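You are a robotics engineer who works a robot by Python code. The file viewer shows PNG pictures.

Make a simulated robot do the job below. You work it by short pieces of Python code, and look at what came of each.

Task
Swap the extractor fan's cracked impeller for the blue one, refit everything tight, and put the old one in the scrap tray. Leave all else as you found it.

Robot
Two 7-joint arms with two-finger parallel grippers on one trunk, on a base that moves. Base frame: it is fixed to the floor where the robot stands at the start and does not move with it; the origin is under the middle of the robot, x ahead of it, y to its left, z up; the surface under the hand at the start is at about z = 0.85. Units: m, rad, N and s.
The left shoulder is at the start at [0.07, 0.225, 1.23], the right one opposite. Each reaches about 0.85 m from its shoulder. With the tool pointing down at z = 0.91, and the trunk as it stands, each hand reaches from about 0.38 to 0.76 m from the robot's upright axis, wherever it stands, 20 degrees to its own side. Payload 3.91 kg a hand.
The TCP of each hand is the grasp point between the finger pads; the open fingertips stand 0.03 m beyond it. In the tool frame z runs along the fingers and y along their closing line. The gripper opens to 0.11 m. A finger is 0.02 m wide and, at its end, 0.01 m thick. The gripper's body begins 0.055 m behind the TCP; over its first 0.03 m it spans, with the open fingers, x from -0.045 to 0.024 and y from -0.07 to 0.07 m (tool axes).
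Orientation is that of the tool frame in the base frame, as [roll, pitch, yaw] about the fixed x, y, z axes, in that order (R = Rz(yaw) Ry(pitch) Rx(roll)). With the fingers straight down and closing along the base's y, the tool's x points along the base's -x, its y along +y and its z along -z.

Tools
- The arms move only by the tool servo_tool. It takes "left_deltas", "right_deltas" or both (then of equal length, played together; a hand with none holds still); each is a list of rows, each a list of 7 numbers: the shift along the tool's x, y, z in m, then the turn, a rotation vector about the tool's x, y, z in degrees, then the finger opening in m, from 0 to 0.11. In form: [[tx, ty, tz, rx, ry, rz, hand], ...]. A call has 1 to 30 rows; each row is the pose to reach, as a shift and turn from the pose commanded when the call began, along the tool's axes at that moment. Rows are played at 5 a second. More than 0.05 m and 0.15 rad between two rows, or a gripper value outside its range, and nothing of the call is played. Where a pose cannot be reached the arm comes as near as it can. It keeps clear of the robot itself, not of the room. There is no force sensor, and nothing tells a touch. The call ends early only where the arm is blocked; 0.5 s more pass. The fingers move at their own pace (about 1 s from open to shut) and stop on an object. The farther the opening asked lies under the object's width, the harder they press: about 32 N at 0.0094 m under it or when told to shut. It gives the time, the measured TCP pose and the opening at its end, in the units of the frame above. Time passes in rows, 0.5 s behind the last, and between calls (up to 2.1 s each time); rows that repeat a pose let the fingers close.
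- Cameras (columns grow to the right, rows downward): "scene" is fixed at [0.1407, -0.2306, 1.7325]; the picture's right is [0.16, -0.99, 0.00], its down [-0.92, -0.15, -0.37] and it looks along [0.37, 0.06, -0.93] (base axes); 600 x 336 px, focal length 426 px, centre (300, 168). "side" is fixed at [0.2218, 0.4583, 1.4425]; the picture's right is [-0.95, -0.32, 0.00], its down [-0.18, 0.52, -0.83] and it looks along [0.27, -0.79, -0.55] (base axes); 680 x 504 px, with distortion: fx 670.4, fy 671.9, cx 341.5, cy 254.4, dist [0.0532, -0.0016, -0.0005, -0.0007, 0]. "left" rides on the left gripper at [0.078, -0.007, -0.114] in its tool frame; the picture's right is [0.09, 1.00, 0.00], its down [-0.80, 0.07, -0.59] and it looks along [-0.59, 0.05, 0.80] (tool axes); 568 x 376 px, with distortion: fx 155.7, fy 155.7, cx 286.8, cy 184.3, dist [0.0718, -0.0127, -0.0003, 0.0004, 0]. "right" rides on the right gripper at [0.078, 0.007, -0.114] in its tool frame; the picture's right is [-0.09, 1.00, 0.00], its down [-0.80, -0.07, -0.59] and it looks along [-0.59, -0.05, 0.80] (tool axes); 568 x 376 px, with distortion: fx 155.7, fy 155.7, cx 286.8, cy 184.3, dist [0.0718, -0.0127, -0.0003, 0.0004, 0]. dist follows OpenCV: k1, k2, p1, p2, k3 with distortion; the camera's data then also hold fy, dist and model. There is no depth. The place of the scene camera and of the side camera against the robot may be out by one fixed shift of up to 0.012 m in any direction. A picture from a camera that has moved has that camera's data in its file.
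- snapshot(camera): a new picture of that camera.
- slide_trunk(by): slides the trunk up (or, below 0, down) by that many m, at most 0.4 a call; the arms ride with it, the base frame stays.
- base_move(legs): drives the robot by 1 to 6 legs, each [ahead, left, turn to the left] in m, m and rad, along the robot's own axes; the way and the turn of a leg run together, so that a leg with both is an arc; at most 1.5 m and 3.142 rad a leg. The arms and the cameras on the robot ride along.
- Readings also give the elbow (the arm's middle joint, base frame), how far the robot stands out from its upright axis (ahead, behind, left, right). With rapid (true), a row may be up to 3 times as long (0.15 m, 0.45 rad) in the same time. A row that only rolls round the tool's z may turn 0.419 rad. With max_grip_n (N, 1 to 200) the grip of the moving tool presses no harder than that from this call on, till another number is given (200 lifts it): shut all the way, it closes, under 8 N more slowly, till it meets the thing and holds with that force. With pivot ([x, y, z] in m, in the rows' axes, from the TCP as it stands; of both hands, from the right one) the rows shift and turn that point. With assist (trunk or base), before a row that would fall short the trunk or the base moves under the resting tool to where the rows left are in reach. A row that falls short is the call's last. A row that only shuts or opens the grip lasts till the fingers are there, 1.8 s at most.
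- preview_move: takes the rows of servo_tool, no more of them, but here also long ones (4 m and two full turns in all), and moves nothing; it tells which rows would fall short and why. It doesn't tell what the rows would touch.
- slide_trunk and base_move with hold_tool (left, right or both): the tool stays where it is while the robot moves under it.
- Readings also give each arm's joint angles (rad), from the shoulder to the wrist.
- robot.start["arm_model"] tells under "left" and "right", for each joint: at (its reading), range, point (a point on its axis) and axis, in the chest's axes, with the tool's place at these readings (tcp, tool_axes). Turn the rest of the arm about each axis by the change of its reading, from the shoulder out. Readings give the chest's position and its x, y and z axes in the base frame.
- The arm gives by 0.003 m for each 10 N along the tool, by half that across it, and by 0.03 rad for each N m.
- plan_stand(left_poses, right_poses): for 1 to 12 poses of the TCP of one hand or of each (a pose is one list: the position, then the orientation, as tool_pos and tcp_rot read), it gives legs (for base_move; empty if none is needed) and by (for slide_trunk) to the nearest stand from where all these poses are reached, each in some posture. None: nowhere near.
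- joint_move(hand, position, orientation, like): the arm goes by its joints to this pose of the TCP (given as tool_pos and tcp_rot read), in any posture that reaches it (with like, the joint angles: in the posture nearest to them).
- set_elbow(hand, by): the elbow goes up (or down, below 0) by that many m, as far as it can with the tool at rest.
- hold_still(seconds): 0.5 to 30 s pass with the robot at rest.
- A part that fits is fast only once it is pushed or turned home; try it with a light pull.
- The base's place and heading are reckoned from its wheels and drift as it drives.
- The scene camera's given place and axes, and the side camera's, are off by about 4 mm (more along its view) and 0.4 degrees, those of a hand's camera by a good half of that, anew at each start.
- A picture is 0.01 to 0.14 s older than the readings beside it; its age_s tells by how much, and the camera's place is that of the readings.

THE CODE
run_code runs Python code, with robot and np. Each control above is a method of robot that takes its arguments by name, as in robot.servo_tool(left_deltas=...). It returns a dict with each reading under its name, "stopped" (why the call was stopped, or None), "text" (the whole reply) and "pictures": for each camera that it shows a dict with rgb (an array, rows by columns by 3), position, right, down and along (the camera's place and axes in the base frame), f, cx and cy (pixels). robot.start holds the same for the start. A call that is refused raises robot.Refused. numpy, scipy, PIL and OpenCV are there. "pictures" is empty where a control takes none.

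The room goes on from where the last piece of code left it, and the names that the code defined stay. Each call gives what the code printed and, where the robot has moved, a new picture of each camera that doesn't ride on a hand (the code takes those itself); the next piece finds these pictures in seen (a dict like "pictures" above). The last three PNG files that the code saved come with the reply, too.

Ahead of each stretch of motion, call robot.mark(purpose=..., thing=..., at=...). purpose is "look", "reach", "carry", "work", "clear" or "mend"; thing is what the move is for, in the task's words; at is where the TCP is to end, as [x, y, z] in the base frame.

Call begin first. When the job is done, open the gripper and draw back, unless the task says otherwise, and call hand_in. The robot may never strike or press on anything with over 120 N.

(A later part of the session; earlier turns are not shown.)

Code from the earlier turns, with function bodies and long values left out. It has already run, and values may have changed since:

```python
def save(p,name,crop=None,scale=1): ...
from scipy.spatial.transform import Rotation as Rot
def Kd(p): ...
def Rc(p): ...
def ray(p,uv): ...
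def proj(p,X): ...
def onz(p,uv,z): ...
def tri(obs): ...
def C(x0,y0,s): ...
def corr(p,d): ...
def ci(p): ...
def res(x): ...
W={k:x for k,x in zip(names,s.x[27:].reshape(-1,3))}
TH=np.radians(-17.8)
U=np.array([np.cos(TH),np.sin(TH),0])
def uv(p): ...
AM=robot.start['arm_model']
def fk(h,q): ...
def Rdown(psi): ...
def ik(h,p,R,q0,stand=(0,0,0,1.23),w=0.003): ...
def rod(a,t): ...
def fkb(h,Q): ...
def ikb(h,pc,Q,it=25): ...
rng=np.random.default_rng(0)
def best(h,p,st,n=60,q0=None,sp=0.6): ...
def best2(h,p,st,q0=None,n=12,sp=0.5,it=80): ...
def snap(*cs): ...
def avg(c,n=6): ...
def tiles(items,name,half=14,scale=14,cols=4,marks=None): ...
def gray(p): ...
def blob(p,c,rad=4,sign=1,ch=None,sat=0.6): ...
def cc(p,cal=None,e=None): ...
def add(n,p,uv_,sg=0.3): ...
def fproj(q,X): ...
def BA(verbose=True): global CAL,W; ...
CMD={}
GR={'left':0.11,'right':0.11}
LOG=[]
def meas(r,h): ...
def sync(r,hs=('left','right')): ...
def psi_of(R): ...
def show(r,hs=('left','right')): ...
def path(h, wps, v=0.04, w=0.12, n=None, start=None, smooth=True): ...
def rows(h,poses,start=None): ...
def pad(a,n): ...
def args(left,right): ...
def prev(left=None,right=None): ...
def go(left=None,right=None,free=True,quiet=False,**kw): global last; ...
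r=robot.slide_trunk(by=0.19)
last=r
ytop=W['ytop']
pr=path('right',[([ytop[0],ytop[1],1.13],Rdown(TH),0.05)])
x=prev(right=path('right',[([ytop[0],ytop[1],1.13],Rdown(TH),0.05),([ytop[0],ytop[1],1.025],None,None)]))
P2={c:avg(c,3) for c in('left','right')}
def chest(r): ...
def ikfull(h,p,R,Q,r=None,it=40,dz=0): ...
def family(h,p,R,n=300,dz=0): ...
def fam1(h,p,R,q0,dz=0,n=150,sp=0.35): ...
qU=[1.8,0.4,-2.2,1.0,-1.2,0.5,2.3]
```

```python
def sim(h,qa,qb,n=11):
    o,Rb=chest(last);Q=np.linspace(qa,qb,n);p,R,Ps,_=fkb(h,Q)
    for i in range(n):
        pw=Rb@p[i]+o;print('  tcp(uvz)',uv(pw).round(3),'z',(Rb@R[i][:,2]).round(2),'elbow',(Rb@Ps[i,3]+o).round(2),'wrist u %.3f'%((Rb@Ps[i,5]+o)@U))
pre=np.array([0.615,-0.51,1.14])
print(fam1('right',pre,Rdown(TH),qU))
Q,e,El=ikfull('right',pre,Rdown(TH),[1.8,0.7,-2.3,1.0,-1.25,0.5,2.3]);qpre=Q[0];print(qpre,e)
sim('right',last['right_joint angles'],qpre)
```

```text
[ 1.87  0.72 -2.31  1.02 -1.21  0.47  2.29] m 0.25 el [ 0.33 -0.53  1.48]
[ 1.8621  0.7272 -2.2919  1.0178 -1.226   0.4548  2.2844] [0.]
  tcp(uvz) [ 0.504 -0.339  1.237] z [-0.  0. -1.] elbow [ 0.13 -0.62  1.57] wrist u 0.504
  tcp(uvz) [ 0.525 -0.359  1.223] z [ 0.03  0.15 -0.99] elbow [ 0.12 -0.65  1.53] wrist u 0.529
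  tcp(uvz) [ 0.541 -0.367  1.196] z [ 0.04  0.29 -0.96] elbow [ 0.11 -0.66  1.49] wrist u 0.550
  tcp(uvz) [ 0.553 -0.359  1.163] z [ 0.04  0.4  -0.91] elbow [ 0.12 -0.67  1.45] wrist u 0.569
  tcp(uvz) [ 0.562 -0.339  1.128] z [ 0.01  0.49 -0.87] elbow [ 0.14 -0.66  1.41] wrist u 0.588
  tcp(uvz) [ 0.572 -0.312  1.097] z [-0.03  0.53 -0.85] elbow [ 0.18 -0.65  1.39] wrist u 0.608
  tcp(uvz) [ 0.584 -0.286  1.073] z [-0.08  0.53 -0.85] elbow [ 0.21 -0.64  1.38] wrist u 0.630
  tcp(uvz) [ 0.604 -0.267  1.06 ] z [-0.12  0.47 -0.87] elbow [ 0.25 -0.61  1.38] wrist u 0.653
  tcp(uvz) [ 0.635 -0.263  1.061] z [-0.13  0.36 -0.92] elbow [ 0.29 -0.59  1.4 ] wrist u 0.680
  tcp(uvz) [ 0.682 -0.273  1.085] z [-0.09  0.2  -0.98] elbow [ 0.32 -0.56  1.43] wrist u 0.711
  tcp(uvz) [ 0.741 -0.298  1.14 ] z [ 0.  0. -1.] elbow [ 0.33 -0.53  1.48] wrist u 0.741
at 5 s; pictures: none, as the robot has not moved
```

```python
for pre in ([0.55,-0.50,1.19],[0.52,-0.47,1.19]):
    print(fam1('right',pre,Rdown(TH),qU))
    Q,e,El=ikfull('right',pre,Rdown(TH),[2.05,0.95,-2.3,1.45,-1.28,0.35,2.4]);qpre=Q[0];print(qpre,e)
    sim('right',last['right_joint angles'],qpre)
```

```text
[ 2.16  0.92 -2.39  1.45 -1.29  0.38  2.43] m 0.18 el [ 0.28 -0.58  1.52]
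[ 2.1114  0.9453 -2.3002  1.4328 -1.339   0.3406  2.4064] [0.]
  tcp(uvz) [ 0.504 -0.339  1.237] z [-0.  0. -1.] elbow [ 0.13 -0.62  1.57] wrist u 0.504
  tcp(uvz) [ 0.518 -0.359  1.228] z [ 0.03  0.11 -0.99] elbow [ 0.11 -0.64  1.54] wrist u 0.519
  tcp(uvz) [ 0.528 -0.365  1.21 ] z [ 0.05  0.23 -0.97] elbow [ 0.1  -0.66  1.5 ] wrist u 0.532
  tcp(uvz) [ 0.537 -0.357  1.188] z [ 0.05  0.33 -0.94] elbow [ 0.11 -0.66  1.46] wrist u 0.546
  tcp(uvz) [ 0.545 -0.338  1.166] z [ 0.04  0.41 -0.91] elbow [ 0.12 -0.67  1.43] wrist u 0.562
  tcp(uvz) [ 0.554 -0.312  1.147] z [ 0.    0.45 -0.89] elbow [ 0.15 -0.66  1.41] wrist u 0.580
  tcp(uvz) [ 0.565 -0.287  1.134] z [-0.04  0.45 -0.89] elbow [ 0.18 -0.65  1.4 ] wrist u 0.598
  tcp(uvz) [ 0.58  -0.27   1.129] z [-0.07  0.41 -0.91] elbow [ 0.22 -0.64  1.41] wrist u 0.617
  tcp(uvz) [ 0.604 -0.266  1.133] z [-0.08  0.31 -0.95] elbow [ 0.25 -0.62  1.43] wrist u 0.636
  tcp(uvz) [ 0.636 -0.278  1.152] z [-0.06  0.17 -0.98] elbow [ 0.27 -0.6   1.46] wrist u 0.657
  tcp(uvz) [ 0.677 -0.308  1.19 ] z [ 0.  0. -1.] elbow [ 0.28 -0.58  1.51] wrist u 0.677
[ 2.22  0.97 -2.39  1.63 -1.29  0.33  2.56] m 0.18 el [ 0.26 -0.59  1.52]
[ 2.1435  1.0024 -2.2679  1.6188 -1.3573  0.286   2.5346] [0.]
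  tcp(uvz) [ 0.504 -0.339  1.237] z [-0.  0. -1.] elbow [ 0.13 -0.62  1.57] wrist u 0.504
  tcp(uvz) [ 0.515 -0.358  1.229] z [ 0.03  0.1  -0.99] elbow [ 0.11 -0.64  1.54] wrist u 0.515
  tcp(uvz) [ 0.522 -0.362  1.213] z [ 0.05  0.21 -0.98] elbow [ 0.1  -0.66  1.5 ] wrist u 0.525
  tcp(uvz) [ 0.528 -0.352  1.193] z [ 0.06  0.31 -0.95] elbow [ 0.1  -0.66  1.47] wrist u 0.535
  tcp(uvz) [ 0.533 -0.331  1.174] z [ 0.04  0.38 -0.92] elbow [ 0.12 -0.67  1.44] wrist u 0.548
  tcp(uvz) [ 0.54  -0.305  1.158] z [ 0.01  0.42 -0.91] elbow [ 0.14 -0.66  1.42] wrist u 0.563
  tcp(uvz) [ 0.548 -0.279  1.148] z [-0.03  0.43 -0.9 ] elbow [ 0.18 -0.65  1.41] wrist u 0.577
  tcp(uvz) [ 0.559 -0.26   1.144] z [-0.06  0.38 -0.92] elbow [ 0.21 -0.64  1.41] wrist u 0.592
  tcp(uvz) [ 0.577 -0.254  1.147] z [-0.07  0.29 -0.95] elbow [ 0.24 -0.63  1.43] wrist u 0.607
  tcp(uvz) [ 0.604 -0.263  1.161] z [-0.05  0.16 -0.99] elbow [ 0.26 -0.61  1.46] wrist u 0.623
  tcp(uvz) [ 0.639 -0.289  1.19 ] z [ 0.  0. -1.] elbow [ 0.26 -0.59  1.5 ] wrist u 0.639
at 5 s; pictures: none, as the robot has not moved
```

```python
def eul(R): return [float(x) for x in Rot.from_matrix(R).as_euler('xyz')]
pre=[0.56,-0.505,1.19]
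Q,e,El=ikfull('right',pre,Rdown(TH),[2.1,0.92,-2.36,1.4,-1.29,0.38,2.4]);print(Q,e)
robot.mark(purpose='reach',thing='screwdriver',at=[0.668,-0.5165,1.03])
r=robot.joint_move(hand='right',position=pre,orientation=eul(Rdown(TH)),like=[float(x) for x in Q[0]]);last=r;show(r);sync(r)
R3=avg('right',4)
save(R3,'a.png',crop=(160,0,560,240),scale=3.5)
x=prev(right=path('right',[([ytop[0],ytop[1],1.11],Rdown(TH),0.05)]))
x=prev(right=path('right',[([ytop[0],ytop[1],1.11],Rdown(TH),0.05),([ytop[0],ytop[1],1.07],None,None),([ytop[0],ytop[1],1.03],None,None)],v=0.02))
```

```text
[[ 2.1215  0.9033 -2.3544  1.3815 -1.3043  0.3859  2.3912]] [0.]
STOPPED stopped (right hand): the arm was blocked; the commanded pose is now the measured one
left [ 0.2971 -0.1394  1.3072] psi 6.3 z [-0.0032  0.0013 -1.    ] open 0.1098 q [ 2.83  0.1  -2.12  2.16 -0.49  0.84 -2.52]
right [ 0.3863 -0.4996  1.2157] psi -7.5 z [ 0.0785  0.1995 -0.9767] open 0.11 q [ 0.42  1.94 -0.44  2.16 -1.19  0.4   2.34]
t 7.7 chest [-0.0061, -0.1544, 1.4203]
right hand would fall short: row 9, 10 (row 9: joint 1, 2 at its end (1 is at the shoulder); short by 0.028 m and 0.035 rad; another posture of the arm reaches the last pose; with assist the robot looks for a place from which the rows are in reach)
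right hand would fall short: row 15, 16, 17, 18, 19, 20, 21 (row 15: joint 1, 2 at its end (1 is at the shoulder); short by 0.021 m and 0.017 rad; another posture of the arm reaches the last pose; with assist the robot looks for a place from which the rows are in reach)
at 8 s; pictures: scene, side, a.png
```

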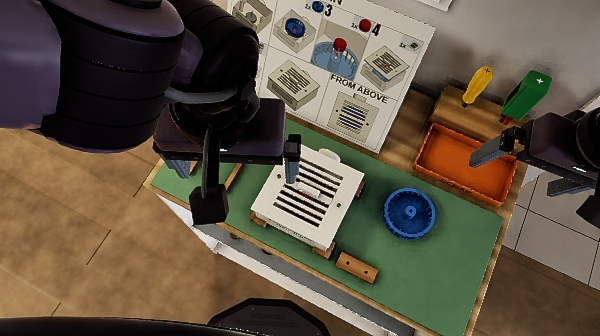

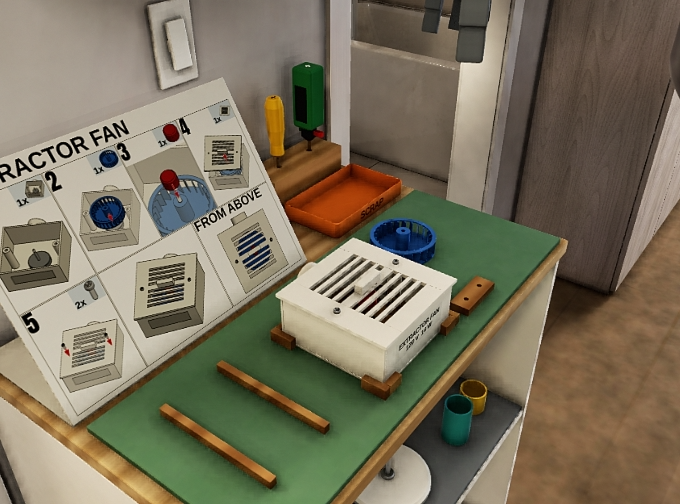

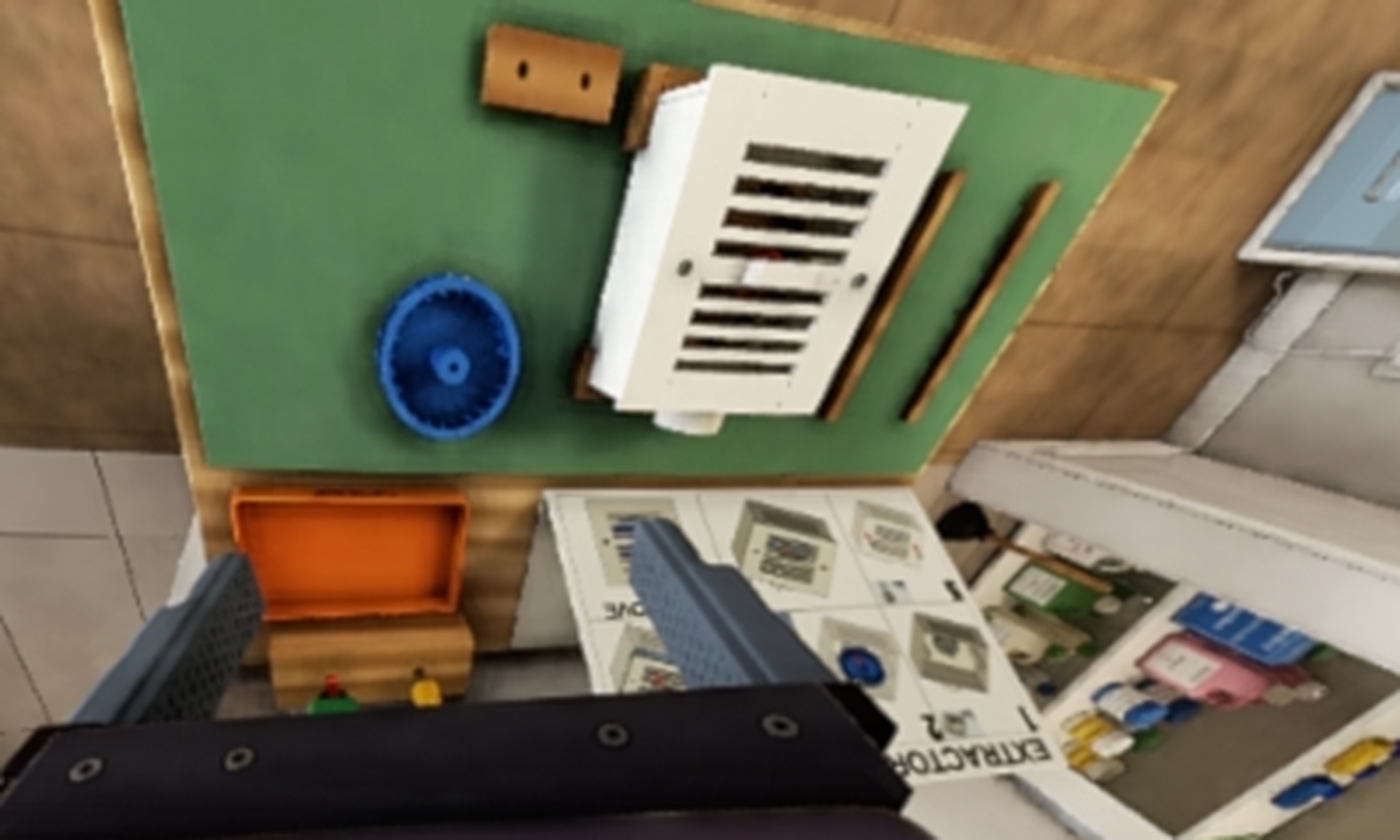

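```python
print(r['text'])
L3=avg('left',3)
save(R3,'a.png',scale=2.5);save(L3,'b.png',scale=2.5)
S3=avg('scene',2);save(S3,'c.png',scale=2.5)
```

```text
time_s: 7.7
left_tool_pos: [0.2971, -0.1394, 1.3072]
left_tcp_rot: [3.14, -0.003, -3.031]
left_opening: 0.1098
left_joint angles: [2.829, 0.101, -2.117, 2.161, -0.487, 0.838, -2.52]
left_elbow: [0.1305, 0.1076, 1.7027]
right_tool_pos: [0.3863, -0.4996, 1.2157]
right_tcp_rot: [2.932, 0.053, 3.011]
right_opening: 0.11
right_joint angles: [0.417, 1.939, -0.438, 2.164, -1.189, 0.396, 2.34]
right_elbow: [0.0916, -0.6514, 1.5198]
trunk travel left (down, up): [-0.915, 0.025]
robot x, y, heading: [-0.0114, -0.1492, 0.108]
stands out: [0.398, 0.265, 0.313, 0.586]
chest position: [-0.0061, -0.1544, 1.4203]
chest axes: [[0.9938, 0.1116, -0.0028], [-0.1116, 0.9938, 0.0019], [0.003, -0.0016, 1.0]]
stopped (right hand): the arm was blocked; the commanded pose is now the measured one
at 8 s; pictures: a.png, b.png, c.png
```

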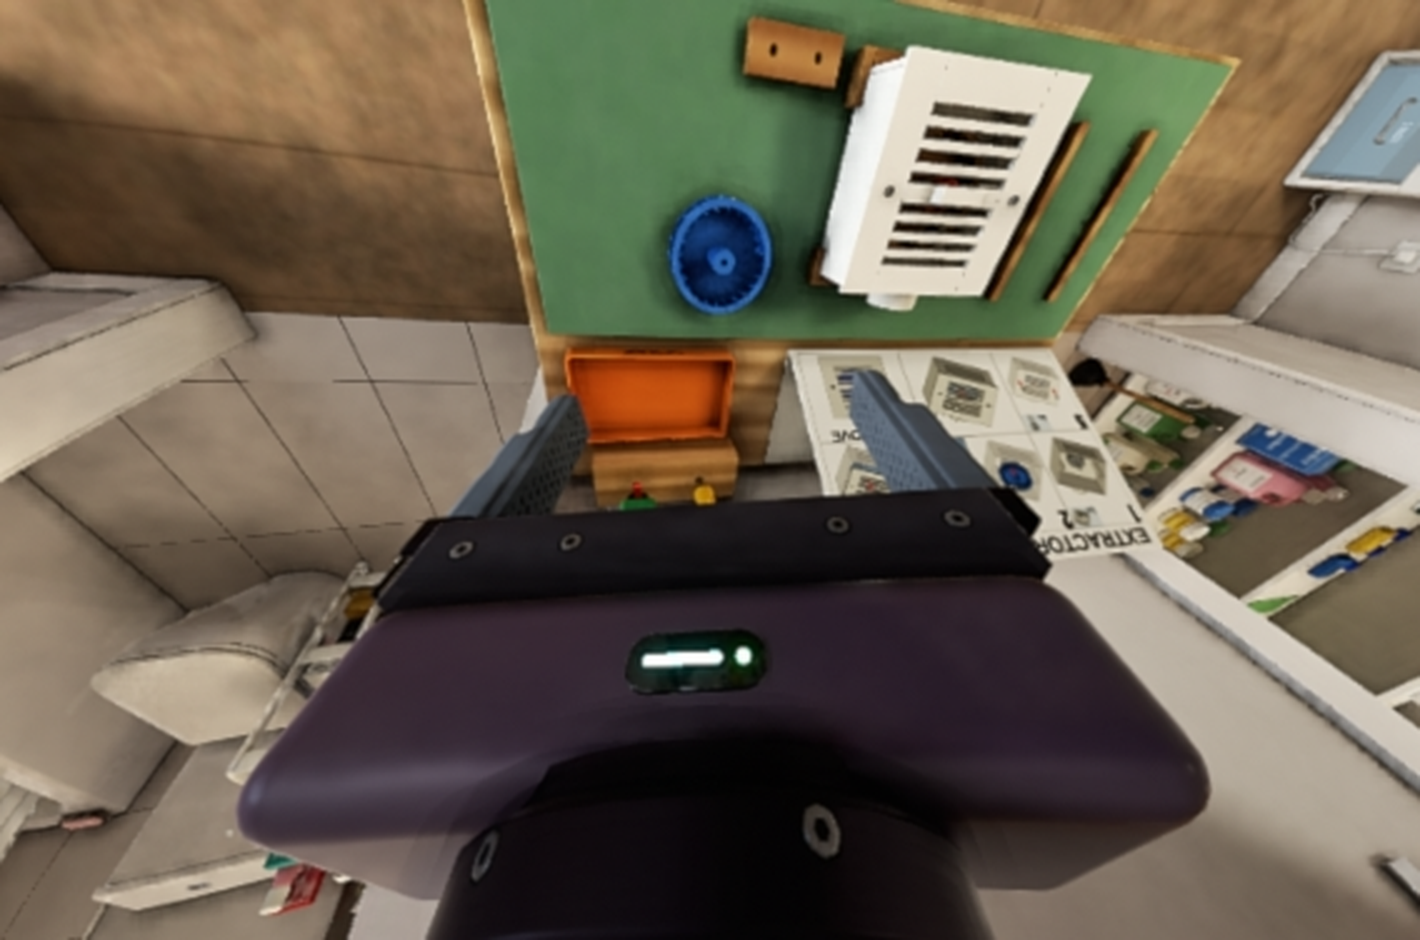

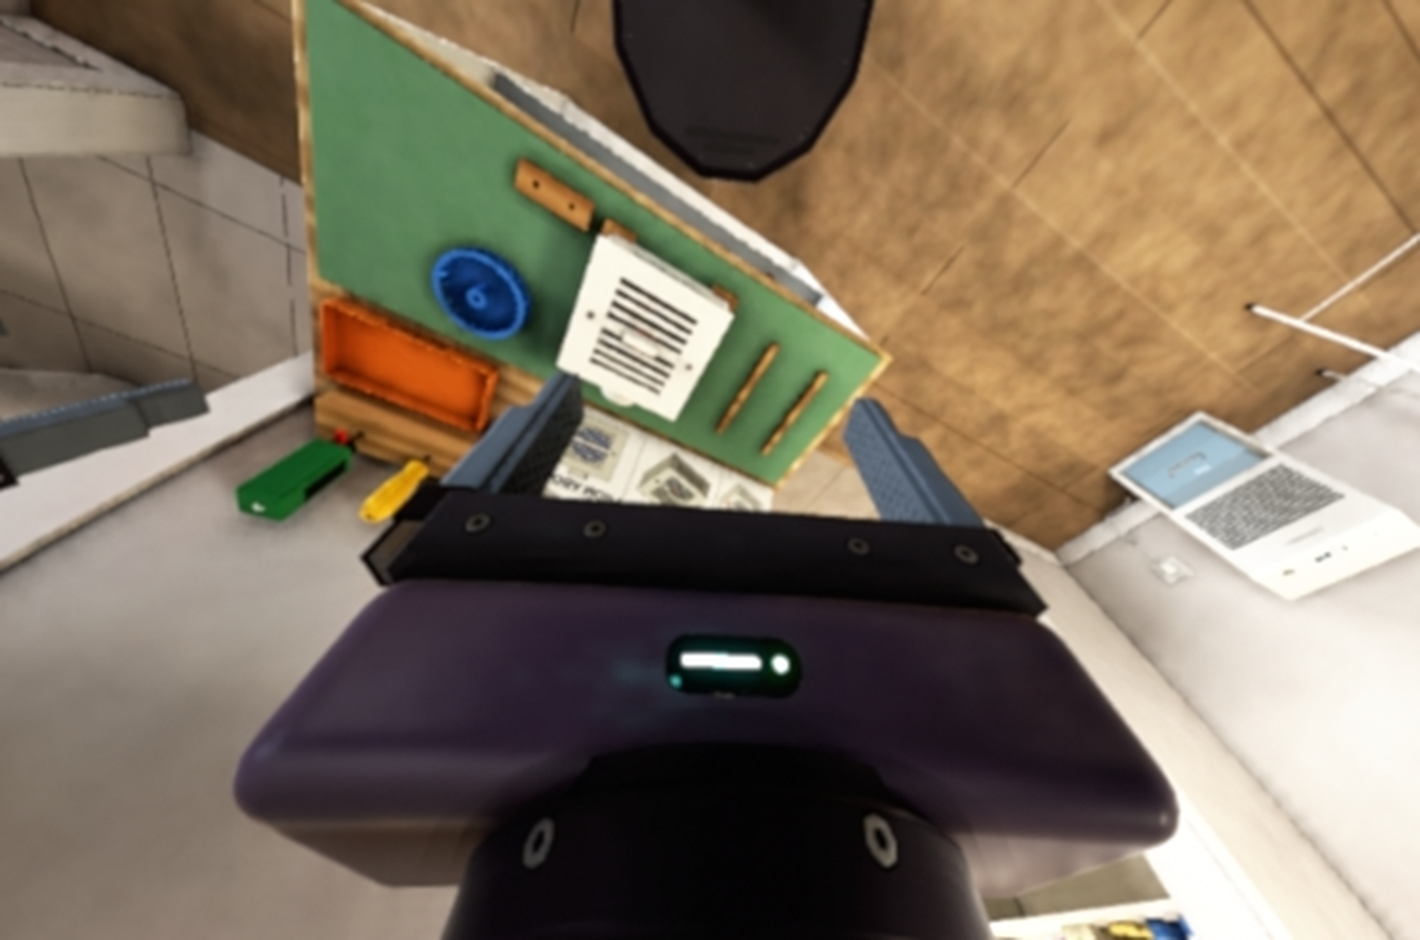

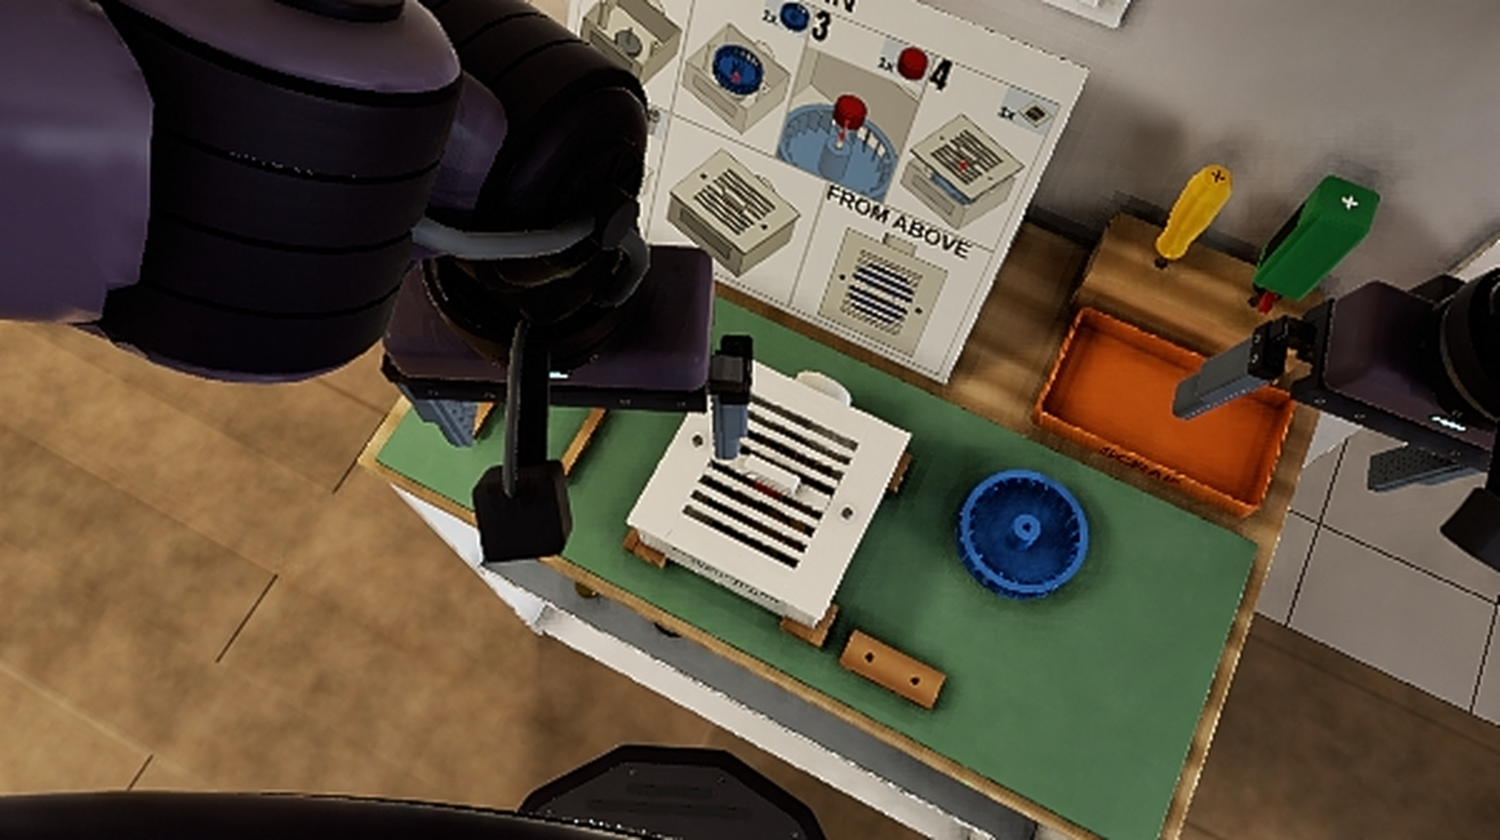

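```python
def camof(h,p,R):
    ref=L3 if h=='left' else R3
    pt,Rt=CAMT[h]
    q=dict(ref);q['position']=p+R@pt;M=(R@Rt);q['right'],q['down'],q['along']=M.T;return q
CAMT={}
for h,ref in(('left',L3),('right',R3)):
    p,R=meas(last,h);CAMT[h]=(R.T@(ref['position']-p),R.T@Rc(ref).T);print(CAMT[h])
tgt=np.array([[0.09,-0.65,1.52],[0.09,-0.80,1.55],[0.37,-0.54,1.42],[0.08,-0.38,1.42],[0.1,-0.66,1.7]])
for tilt,ps in((40,0),(50,0),(50,-15),(60,-15),(60,0)):
    R=Rot.from_euler('z',ps,degrees=True).as_matrix()@Rot.from_euler('x',-tilt,degrees=True).as_matrix()@Rdown(0)
    p=np.array([0.33,-0.08,1.28]);q=camof('left',p,R)
    print(tilt,ps,R[:,2],fproj(q,tgt).round(0).tolist())
    prev(left=path('left',[(p,R,None)]))
```

```text
(array([ 0.078 , -0.0065, -0.1132]), array([[ 0.0895, -0.8015, -0.5913],
       [ 0.996 ,  0.0713,  0.0541],
       [-0.0012, -0.5938,  0.8046]]))
(array([ 0.0767,  0.006 , -0.1132]), array([[-0.0892, -0.8012, -0.5918],
       [ 0.996 , -0.0726, -0.0519],
       [-0.0014, -0.594 ,  0.8044]]))
40 0 [ 0.     -0.6428 -0.766 ] [[10776.0, 6593.0], [3659.0, 2106.0], [23.0, 116.0], [125980.0, 117986.0], [413293895864.0, 161300609010.0]]
left hand would fall short: row 8 (row 8: joint 3, 7 at its end (1 is at the shoulder); short by 0.006 m and 0.052 rad; another posture of the arm reaches the last pose; with assist the robot looks for a place from which the rows are in reach)
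50 0 [ 0.     -0.766  -0.6428] [[258.0, 161.0], [63.0, 21.0], [92.0, 109.0], [2418.0, 2556.0], [30417.0, 15499.0]]
left hand would fall short: row 7, 8, 9 (row 7: joint 3, 7 at its end (1 is at the shoulder); short by 0.004 m and 0.035 rad; another posture of the arm reaches the last pose; with assist the robot looks for a place from which the rows are in reach)
50 -15 [-0.1983 -0.7399 -0.6428] [[-19.0, 22.0], [-5.0, 43.0], [124.0, 164.0], [2.0, -54.0], [218.0, 161.0]]
left hand would fall short: row 7, 8, 9, 10 (row 7: joint 3, 7 at its end (1 is at the shoulder); short by 0.006 m and 0.07 rad; another posture of the arm reaches the last pose; with assist the robot looks for a place from which the rows are in reach)
60 -15 [-0.2241 -0.8365 -0.5   ] [[65.0, 30.0], [79.0, 49.0], [163.0, 155.0], [63.0, -51.0], [-45.0, 32.0]]
left hand would fall short: row 7, 8, 9, 10, 11 (row 7: joint 3, 7 at its end (1 is at the shoulder); short by 0.004 m and 0.052 rad; another posture of the arm reaches the last pose; with assist the robot looks for a place from which the rows are in reach)
60 0 [ 0.    -0.866 -0.5  ] [[20.0, -74.0], [24.0, -59.0], [143.0, 106.0], [194.0, 58.0], [519.0, 333.0]]
left hand would fall short: row 8, 9, 10, 11 (row 8: joint 3, 7 at its end (1 is at the shoulder); short by 0.005 m and 0.052 rad; another posture of the arm reaches the last pose; with assist the robot looks for a place from which the rows are in reach)
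at 8 s; pictures: scene, side
```

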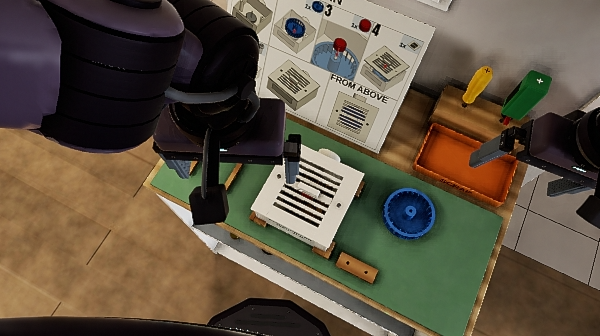

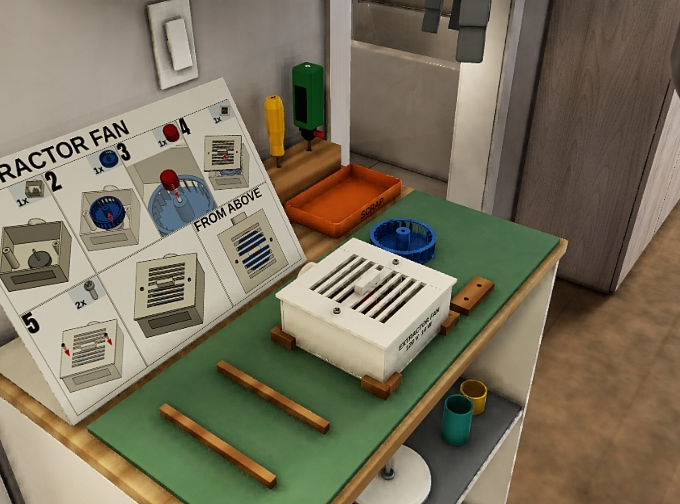

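```python
def vis(q,X):
    Xc=(X-q['position'])@np.array([q['right'],q['down'],q['along']]).T
    u=fproj(q,X);ok=(Xc[:,2]>0)&(np.hypot(Xc[:,0],Xc[:,1])/Xc[:,2]<2.0)&(u[:,0]>5)&(u[:,0]<563)&(u[:,1]>5)&((u[:,1]<150)|((u[:,1]<330)&(np.abs(u[:,0]-287)>200)))
    return u,ok
out=[]
for p in([0.33,-0.05,1.25],[0.36,0.0,1.22]):
  for tilt in(50,65):
    for ps in(0,-15):
      for roll in(20,45,70,90):
        R=Rot.from_euler('z',ps,degrees=True).as_matrix()@Rot.from_euler('x',-tilt,degrees=True).as_matrix()@Rdown(np.radians(roll))
        q=camof('left',np.array(p),R);u,ok=vis(q,tgt)
        if ok[:2].all():
            x=robot.preview_move(**args(path('left',[(p,R,None)]),None))
            print(p,tilt,ps,roll,ok,u[:2].round(0).tolist(),x['text'][:90])
```

```text
at 8 s; pictures: none, as the robot has not moved
```

```python
res_=[]
p0,R0=CMD['left']
for k in range(6000):
    rv=rng.normal(0,0.8,3);R=Rot.from_rotvec(rv).as_matrix()@R0
    p=np.array([0.33,-0.05,1.27])+rng.normal(0,0.04,3)
    q=camof('left',p,R);u,ok=vis(q,tgt)
    if ok[:3].all():res_.append((np.linalg.norm(rv),p,R,u,ok))
res_.sort(key=lambda x:x[0]);print(len(res_))
for a,p,R,u,ok in res_[:25]:
    x=robot.preview_move(**args(path('left',[(p,R,None)]),None))
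    print('%.2f'%a,p,'z',R[:,2].round(2),'x',R[:,0].round(2),ok,u[:2].round(0).tolist(),x['text'][:80])
```

```text
176
1.05 [ 0.3395 -0.0799  1.32  ] z [-0.34 -0.78 -0.53] x [-0.94  0.27  0.21] [ True  True  True False False] [[73.0, 8.0], [76.0, 30.0]] left hand would fall short: row 10, 11 (row 10: joint 3, 7 at its end (1 is at t
1.09 [0.3161 0.0285 1.2609] z [ 0.07 -0.87 -0.5 ] x [-0.97  0.06 -0.25] [ True  True  True False False] [[27.0, 9.0], [42.0, 22.0]] left hand would fall short: row 6, 7, 8, 9, 10, 11 (row 6: joint 3, 7 at its end
1.11 [ 0.3814 -0.0219  1.3015] z [-0.69 -0.56 -0.46] x [-0.71  0.37  0.6 ] [ True  True  True False False] [[57.0, 19.0], [43.0, 37.0]] every row is in reach
1.14 [0.3454 0.0143 1.2359] z [-0.48 -0.77 -0.43] x [-0.86  0.32  0.4 ] [ True  True  True False False] [[76.0, 12.0], [79.0, 31.0]] left hand would fall short: row 7, 8, 9, 10, 11, 12 (row 7: joint 3, 7 at its en
1.14 [ 0.3354 -0.1112  1.3208] z [-0.07 -0.88 -0.47] x [-0.97  0.16 -0.17] [ True  True  True False False] [[72.0, 11.0], [88.0, 32.0]] left hand would fall short: row 9, 10, 11, 12 (row 9: joint 3, 7 at its end (1 i
1.17 [ 0.3001 -0.0553  1.3343] z [-0.05 -0.89 -0.46] x [-0.96  0.17 -0.23] [ True  True  True False  True] [[109.0, 49.0], [117.0, 61.0]] left hand would fall short: row 7, 8, 9, 10, 11, 12 (row 7: joint 3, 7 at its en
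1.17 [ 0.3787 -0.018   1.2659] z [-0.53 -0.73 -0.42] x [-0.84  0.4   0.37] [ True  True  True False False] [[98.0, 35.0], [99.0, 54.0]] left hand would fall short: row 7, 8, 9, 10, 11, 12 (row 7: joint 3, 7 at its en
1.20 [ 0.3364 -0.013   1.1971] z [-0.25 -0.89 -0.39] x [-0.97  0.22  0.11] [ True  True  True False False] [[75.0, 7.0], [90.0, 27.0]] left hand would fall short: row 6, 7, 8, 9, 10, 11, 12 (row 6: joint 3, 7 at its
1.20 [ 0.2457 -0.0953  1.2973] z [-0.76 -0.43 -0.48] x [-0.64  0.6   0.48] [ True  True  True  True False] [[37.0, 143.0], [32.0, 158.0]] every row is in reach
1.21 [ 0.3944 -0.0606  1.2531] z [-0.34 -0.84 -0.41] x [-0.94  0.34  0.07] [ True  True  True False False] [[95.0, 25.0], [107.0, 49.0]] left hand would fall short: row 7, 8, 9, 10, 11, 12 (row 7: joint 3, 7 at its en
1.21 [ 0.3095 -0.0422  1.2781] z [-0.21 -0.9  -0.39] x [-0.97  0.23  0.01] [ True  True  True False  True] [[118.0, 41.0], [127.0, 55.0]] left hand would fall short: row 7, 8, 9, 10, 11, 12 (row 7: joint 3, 7 at its en
1.24 [ 0.3691 -0.0362  1.3017] z [-0.79 -0.48 -0.38] x [-0.6   0.49  0.63] [ True  True  True  True False] [[77.0, 71.0], [63.0, 86.0]] every row is in reach
1.24 [ 0.4129 -0.017   1.3073] z [ 0.07 -0.86 -0.51] x [-0.8   0.25 -0.54] [ True  True  True False False] [[51.0, 77.0], [74.0, 91.0]] left hand would fall short: row 6, 7, 8, 9, 10, 11, 12 (row 6: joint 3, 7 at its
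1.25 [ 0.3476 -0.024   1.2886] z [-0.11 -0.93 -0.35] x [-0.99  0.15 -0.08] [ True  True  True False  True] [[120.0, 10.0], [130.0, 28.0]] left hand would fall short: row 7, 8, 9, 10, 11, 12 (row 7: joint 3, 7 at its en
1.25 [ 0.2599 -0.0637  1.2515] z [-0.7  -0.64 -0.32] x [-0.65  0.38  0.66] [ True  True  True  True False] [[63.0, 39.0], [59.0, 54.0]] every row is in reach
1.26 [ 0.3441 -0.006   1.3103] z [-0.53 -0.79 -0.31] x [-0.75  0.27  0.6 ] [ True  True  True False False] [[152.0, 18.0], [144.0, 29.0]] every row is in reach
1.27 [ 0.3819 -0.0489  1.2802] z [-0.87 -0.32 -0.38] x [-0.5   0.55  0.67] [ True  True  True  True False] [[27.0, 83.0], [9.0, 103.0]] left hand would fall short: row 12 (row 12: the arm would meet the robot's body;
1.28 [ 0.3111 -0.0322  1.3437] z [-0.76 -0.58 -0.29] x [-0.54  0.33  0.77] [ True  True  True  True False] [[112.0, 51.0], [93.0, 57.0]] every row is in reach
1.29 [ 0.3335 -0.0835  1.3322] z [-0.89 -0.34 -0.32] x [-0.45  0.43  0.78] [ True  True  True  True False] [[45.0, 68.0], [15.0, 81.0]] every row is in reach
1.29 [ 0.3838 -0.0406  1.1971] z [ 0.16 -0.91 -0.38] x [-0.85  0.07 -0.53] [ True  True  True False False] [[12.0, 51.0], [44.0, 61.0]] left hand would fall short: row 6, 7, 8, 9, 10, 11, 12, 13 (row 6: joint 3, 7 at
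1.29 [ 0.3038 -0.0236  1.2231] z [-0.6  -0.75 -0.28] x [-0.7   0.33  0.64] [ True  True  True False False] [[104.0, 11.0], [102.0, 28.0]] left hand would fall short: row 10, 11, 12, 13 (row 10: joint 3, 7 at its end (1
1.29 [ 0.3104 -0.0342  1.2511] z [ 0.18 -0.91 -0.37] x [-0.84  0.06 -0.54] [ True  True  True  True  True] [[69.0, 70.0], [87.0, 75.0]] left hand would fall short: row 6, 7, 8, 9, 10, 11, 12, 13 (row 6: joint 4, 7 at
1.30 [ 0.2926 -0.049   1.3031] z [-0.27 -0.92 -0.27] x [-0.93  0.17  0.32] [ True  True  True False False] [[167.0, 13.0], [167.0, 26.0]] left hand would fall short: row 10, 11, 12, 13 (row 10: joint 3, 7 at its end (1
1.30 [ 0.2484 -0.011   1.2548] z [-0.78 -0.54 -0.33] x [-0.62  0.55  0.57] [ True  True  True  True False] [[71.0, 116.0], [68.0, 127.0]] left hand would fall short: row 8, 9, 10, 11, 12, 13 (row 8: joint 3, 7 at its e
1.31 [ 0.3155 -0.0358  1.2211] z [ 0.11 -0.95 -0.31] x [-0.93  0.01 -0.37] [ True  True  True False  True] [[74.0, 28.0], [94.0, 37.0]] left hand would fall short: row 7, 8, 9, 10, 11, 12, 13 (row 7: joint 3, 4, 7 at
at 8 s; pictures: scene, side
```

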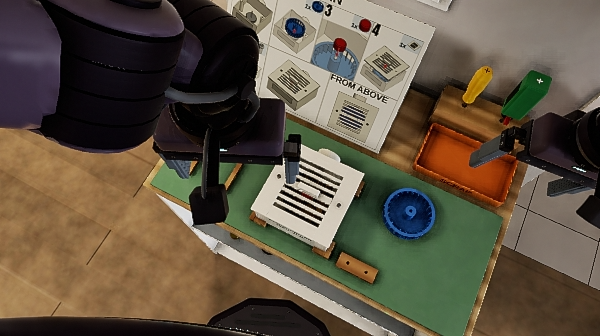

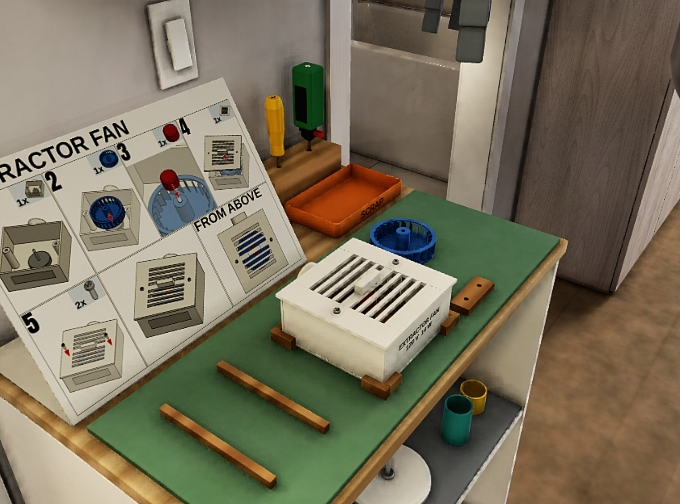

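```python
a,p,R,u,ok=[x for x in res_ if abs(x[1][0]-0.3111)<1e-4][0]
robot.mark(purpose='look',thing='the room round the right elbow after the blocked move',at=[float(x) for x in p])
go(left=path('left',[(p,R,None)]))
L4=avg('left',4);save(L4,'a.png',scale=2.5)
```

```text
left err mm [-1.2 -0.7  0.5] rot mrad [-1.2  2.1  4.7]
left [ 0.3099 -0.0329  1.3442] psi -31.0 z [-0.7616 -0.5806 -0.2879] open 0.1098 q [ 2.15  0.79 -2.25  1.91 -0.24  1.58 -2.8 ]
t 11.3 chest [-0.0071, -0.1526, 1.4201]
at 11 s; pictures: scene, side, a.png
```

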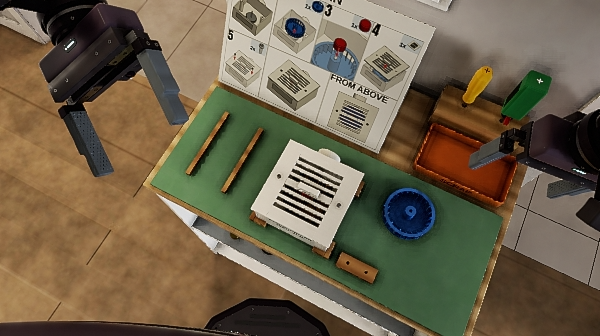

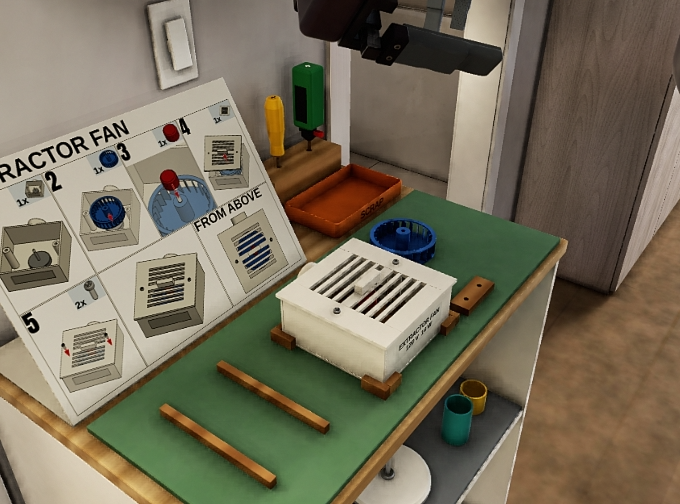

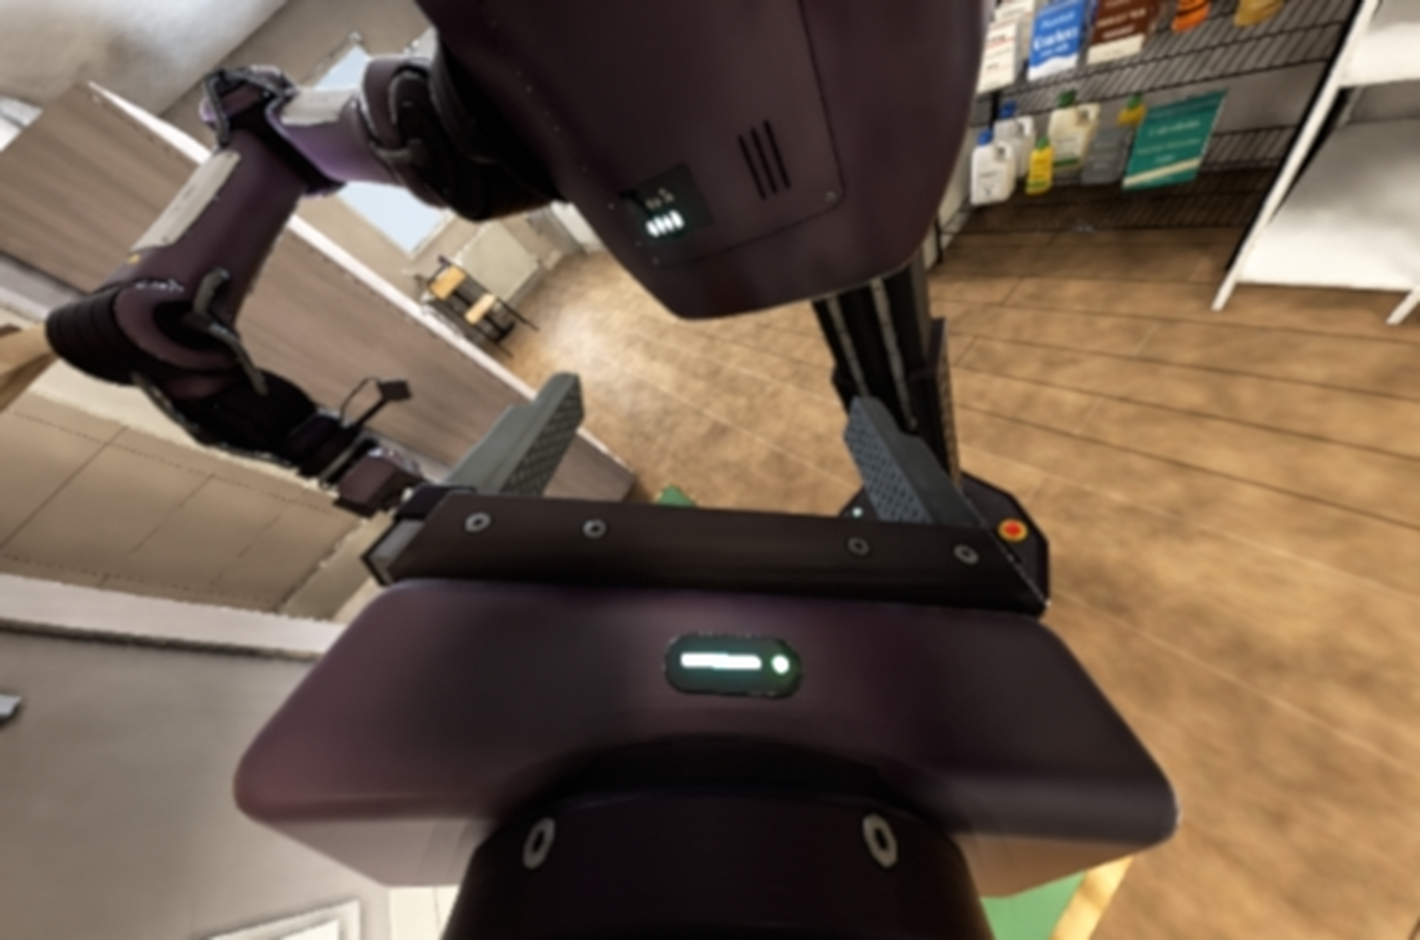

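```python
o,Rb=chest(last)
qa=np.array(last['right_joint angles']);qb=np.array([2.05,0.9,-2.33,1.3,-1.27,0.4,2.37])
qm=qa+0.62*(qb-qa);print(qm);sim('right',qa,qm,6)
pm,Rm,_=fk('right',qm);pm=Rb@pm+o;Rm=Rb@Rm
robot.mark(purpose='reach',thing='screwdriver',at=[0.668,-0.5165,1.03])
r=robot.joint_move(hand='right',position=[float(x) for x in pm],orientation=eul(Rm),like=[float(x) for x in qm]);last=r;show(r);sync(r)
x=prev(right=path('right',[([ytop[0],ytop[1],1.11],Rdown(TH),0.05)]))
```

```text
[ 1.4295  1.2956 -1.6129  1.6264 -1.2385  0.4     2.3563]
  tcp(uvz) [ 0.518 -0.358  1.217] z [ 0.08  0.2  -0.98] elbow [ 0.09 -0.65  1.52] wrist u 0.515
  tcp(uvz) [ 0.532 -0.355  1.193] z [ 0.09  0.32 -0.94] elbow [ 0.1  -0.66  1.48] wrist u 0.534
  tcp(uvz) [ 0.544 -0.34   1.167] z [ 0.07  0.42 -0.91] elbow [ 0.11 -0.67  1.44] wrist u 0.555
  tcp(uvz) [ 0.556 -0.316  1.142] z [ 0.04  0.48 -0.88] elbow [ 0.14 -0.66  1.42] wrist u 0.576
  tcp(uvz) [ 0.569 -0.291  1.123] z [-0.01  0.49 -0.87] elbow [ 0.18 -0.65  1.4 ] wrist u 0.599
  tcp(uvz) [ 0.586 -0.274  1.111] z [-0.05  0.45 -0.89] elbow [ 0.21 -0.64  1.41] wrist u 0.622
left [ 0.3098 -0.0329  1.3443] psi -31.0 z [-0.7616 -0.5806 -0.2879] open 0.1098 q [ 2.15  0.79 -2.25  1.91 -0.24  1.57 -2.8 ]
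right [ 0.4741 -0.4392  1.1122] psi -15.7 z [-0.0576  0.4497 -0.8913] open 0.11 q [ 1.37  1.31 -1.53  1.64 -1.26  0.38  2.36]
t 14.5 chest [-0.0065, -0.1516, 1.4202]
every row is in reach
at 14 s; pictures: scene, side
```

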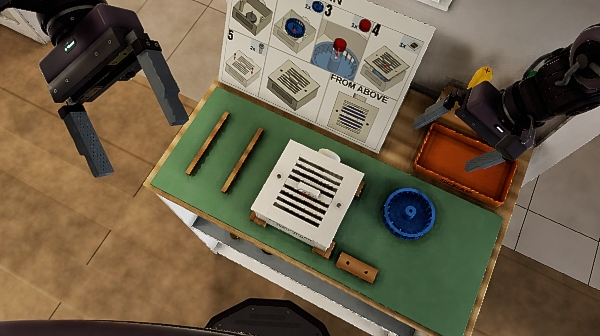

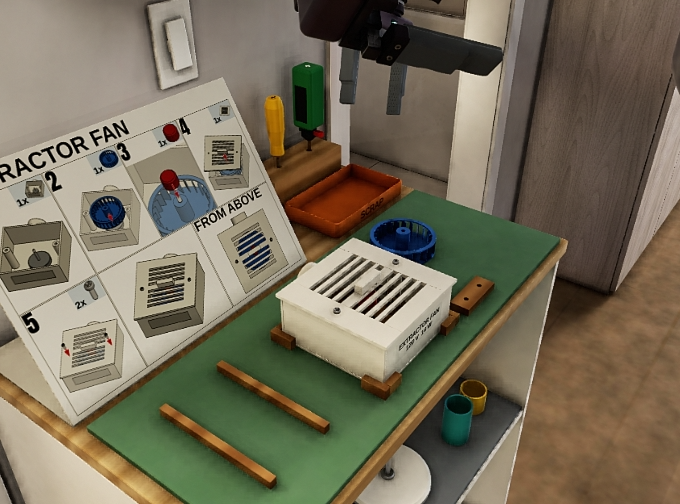

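```python
hov=np.r_[ytop[:2],1.115]-0.02*U
pr=path('right',[(hov-0.08*U+[0,0,0.01],Rdown(TH),0.07),(hov,None,0.05)],v=0.03)
pl=path('left',[([0.53,0.10,1.12],Rdown(TH+np.pi/2),0.05)],w=0.125)
print(len(pr),len(pl))
x=prev(left=pl,right=pr)
if 'every row' in x['text']:
    robot.mark(purpose='reach',thing='yellow screwdriver',at=[0.668,-0.5165,1.03])
    go(left=pl,right=pr)
    R4=avg('right',6);save(R4,'a.png',crop=(180,60,380,220),scale=7)
```

```text
9 16
every row is in reach
left err mm [ 0.5 -0.3  2.2] rot mrad [ 3.3  0.6 -9.5]
right err mm [ 0.4 -2.5  0.8] rot mrad [ 5.6  2.4 -3.9]
left [0.5305 0.0997 1.1222] psi 71.7 z [-0.0006  0.0033 -1.    ] open 0.05 q [ 1.95  0.42 -2.33  1.43 -1.01  0.42 -2.58]
right [ 0.6496 -0.5129  1.1158] psi -18.0 z [-0.0024  0.0056 -1.    ] open 0.0496 q [ 1.66  0.6  -2.1   0.65 -1.32  0.43  2.09]
t 19.5 chest [-0.0044, -0.1519, 1.4194]
at 19 s; pictures: scene, side, a.png
```

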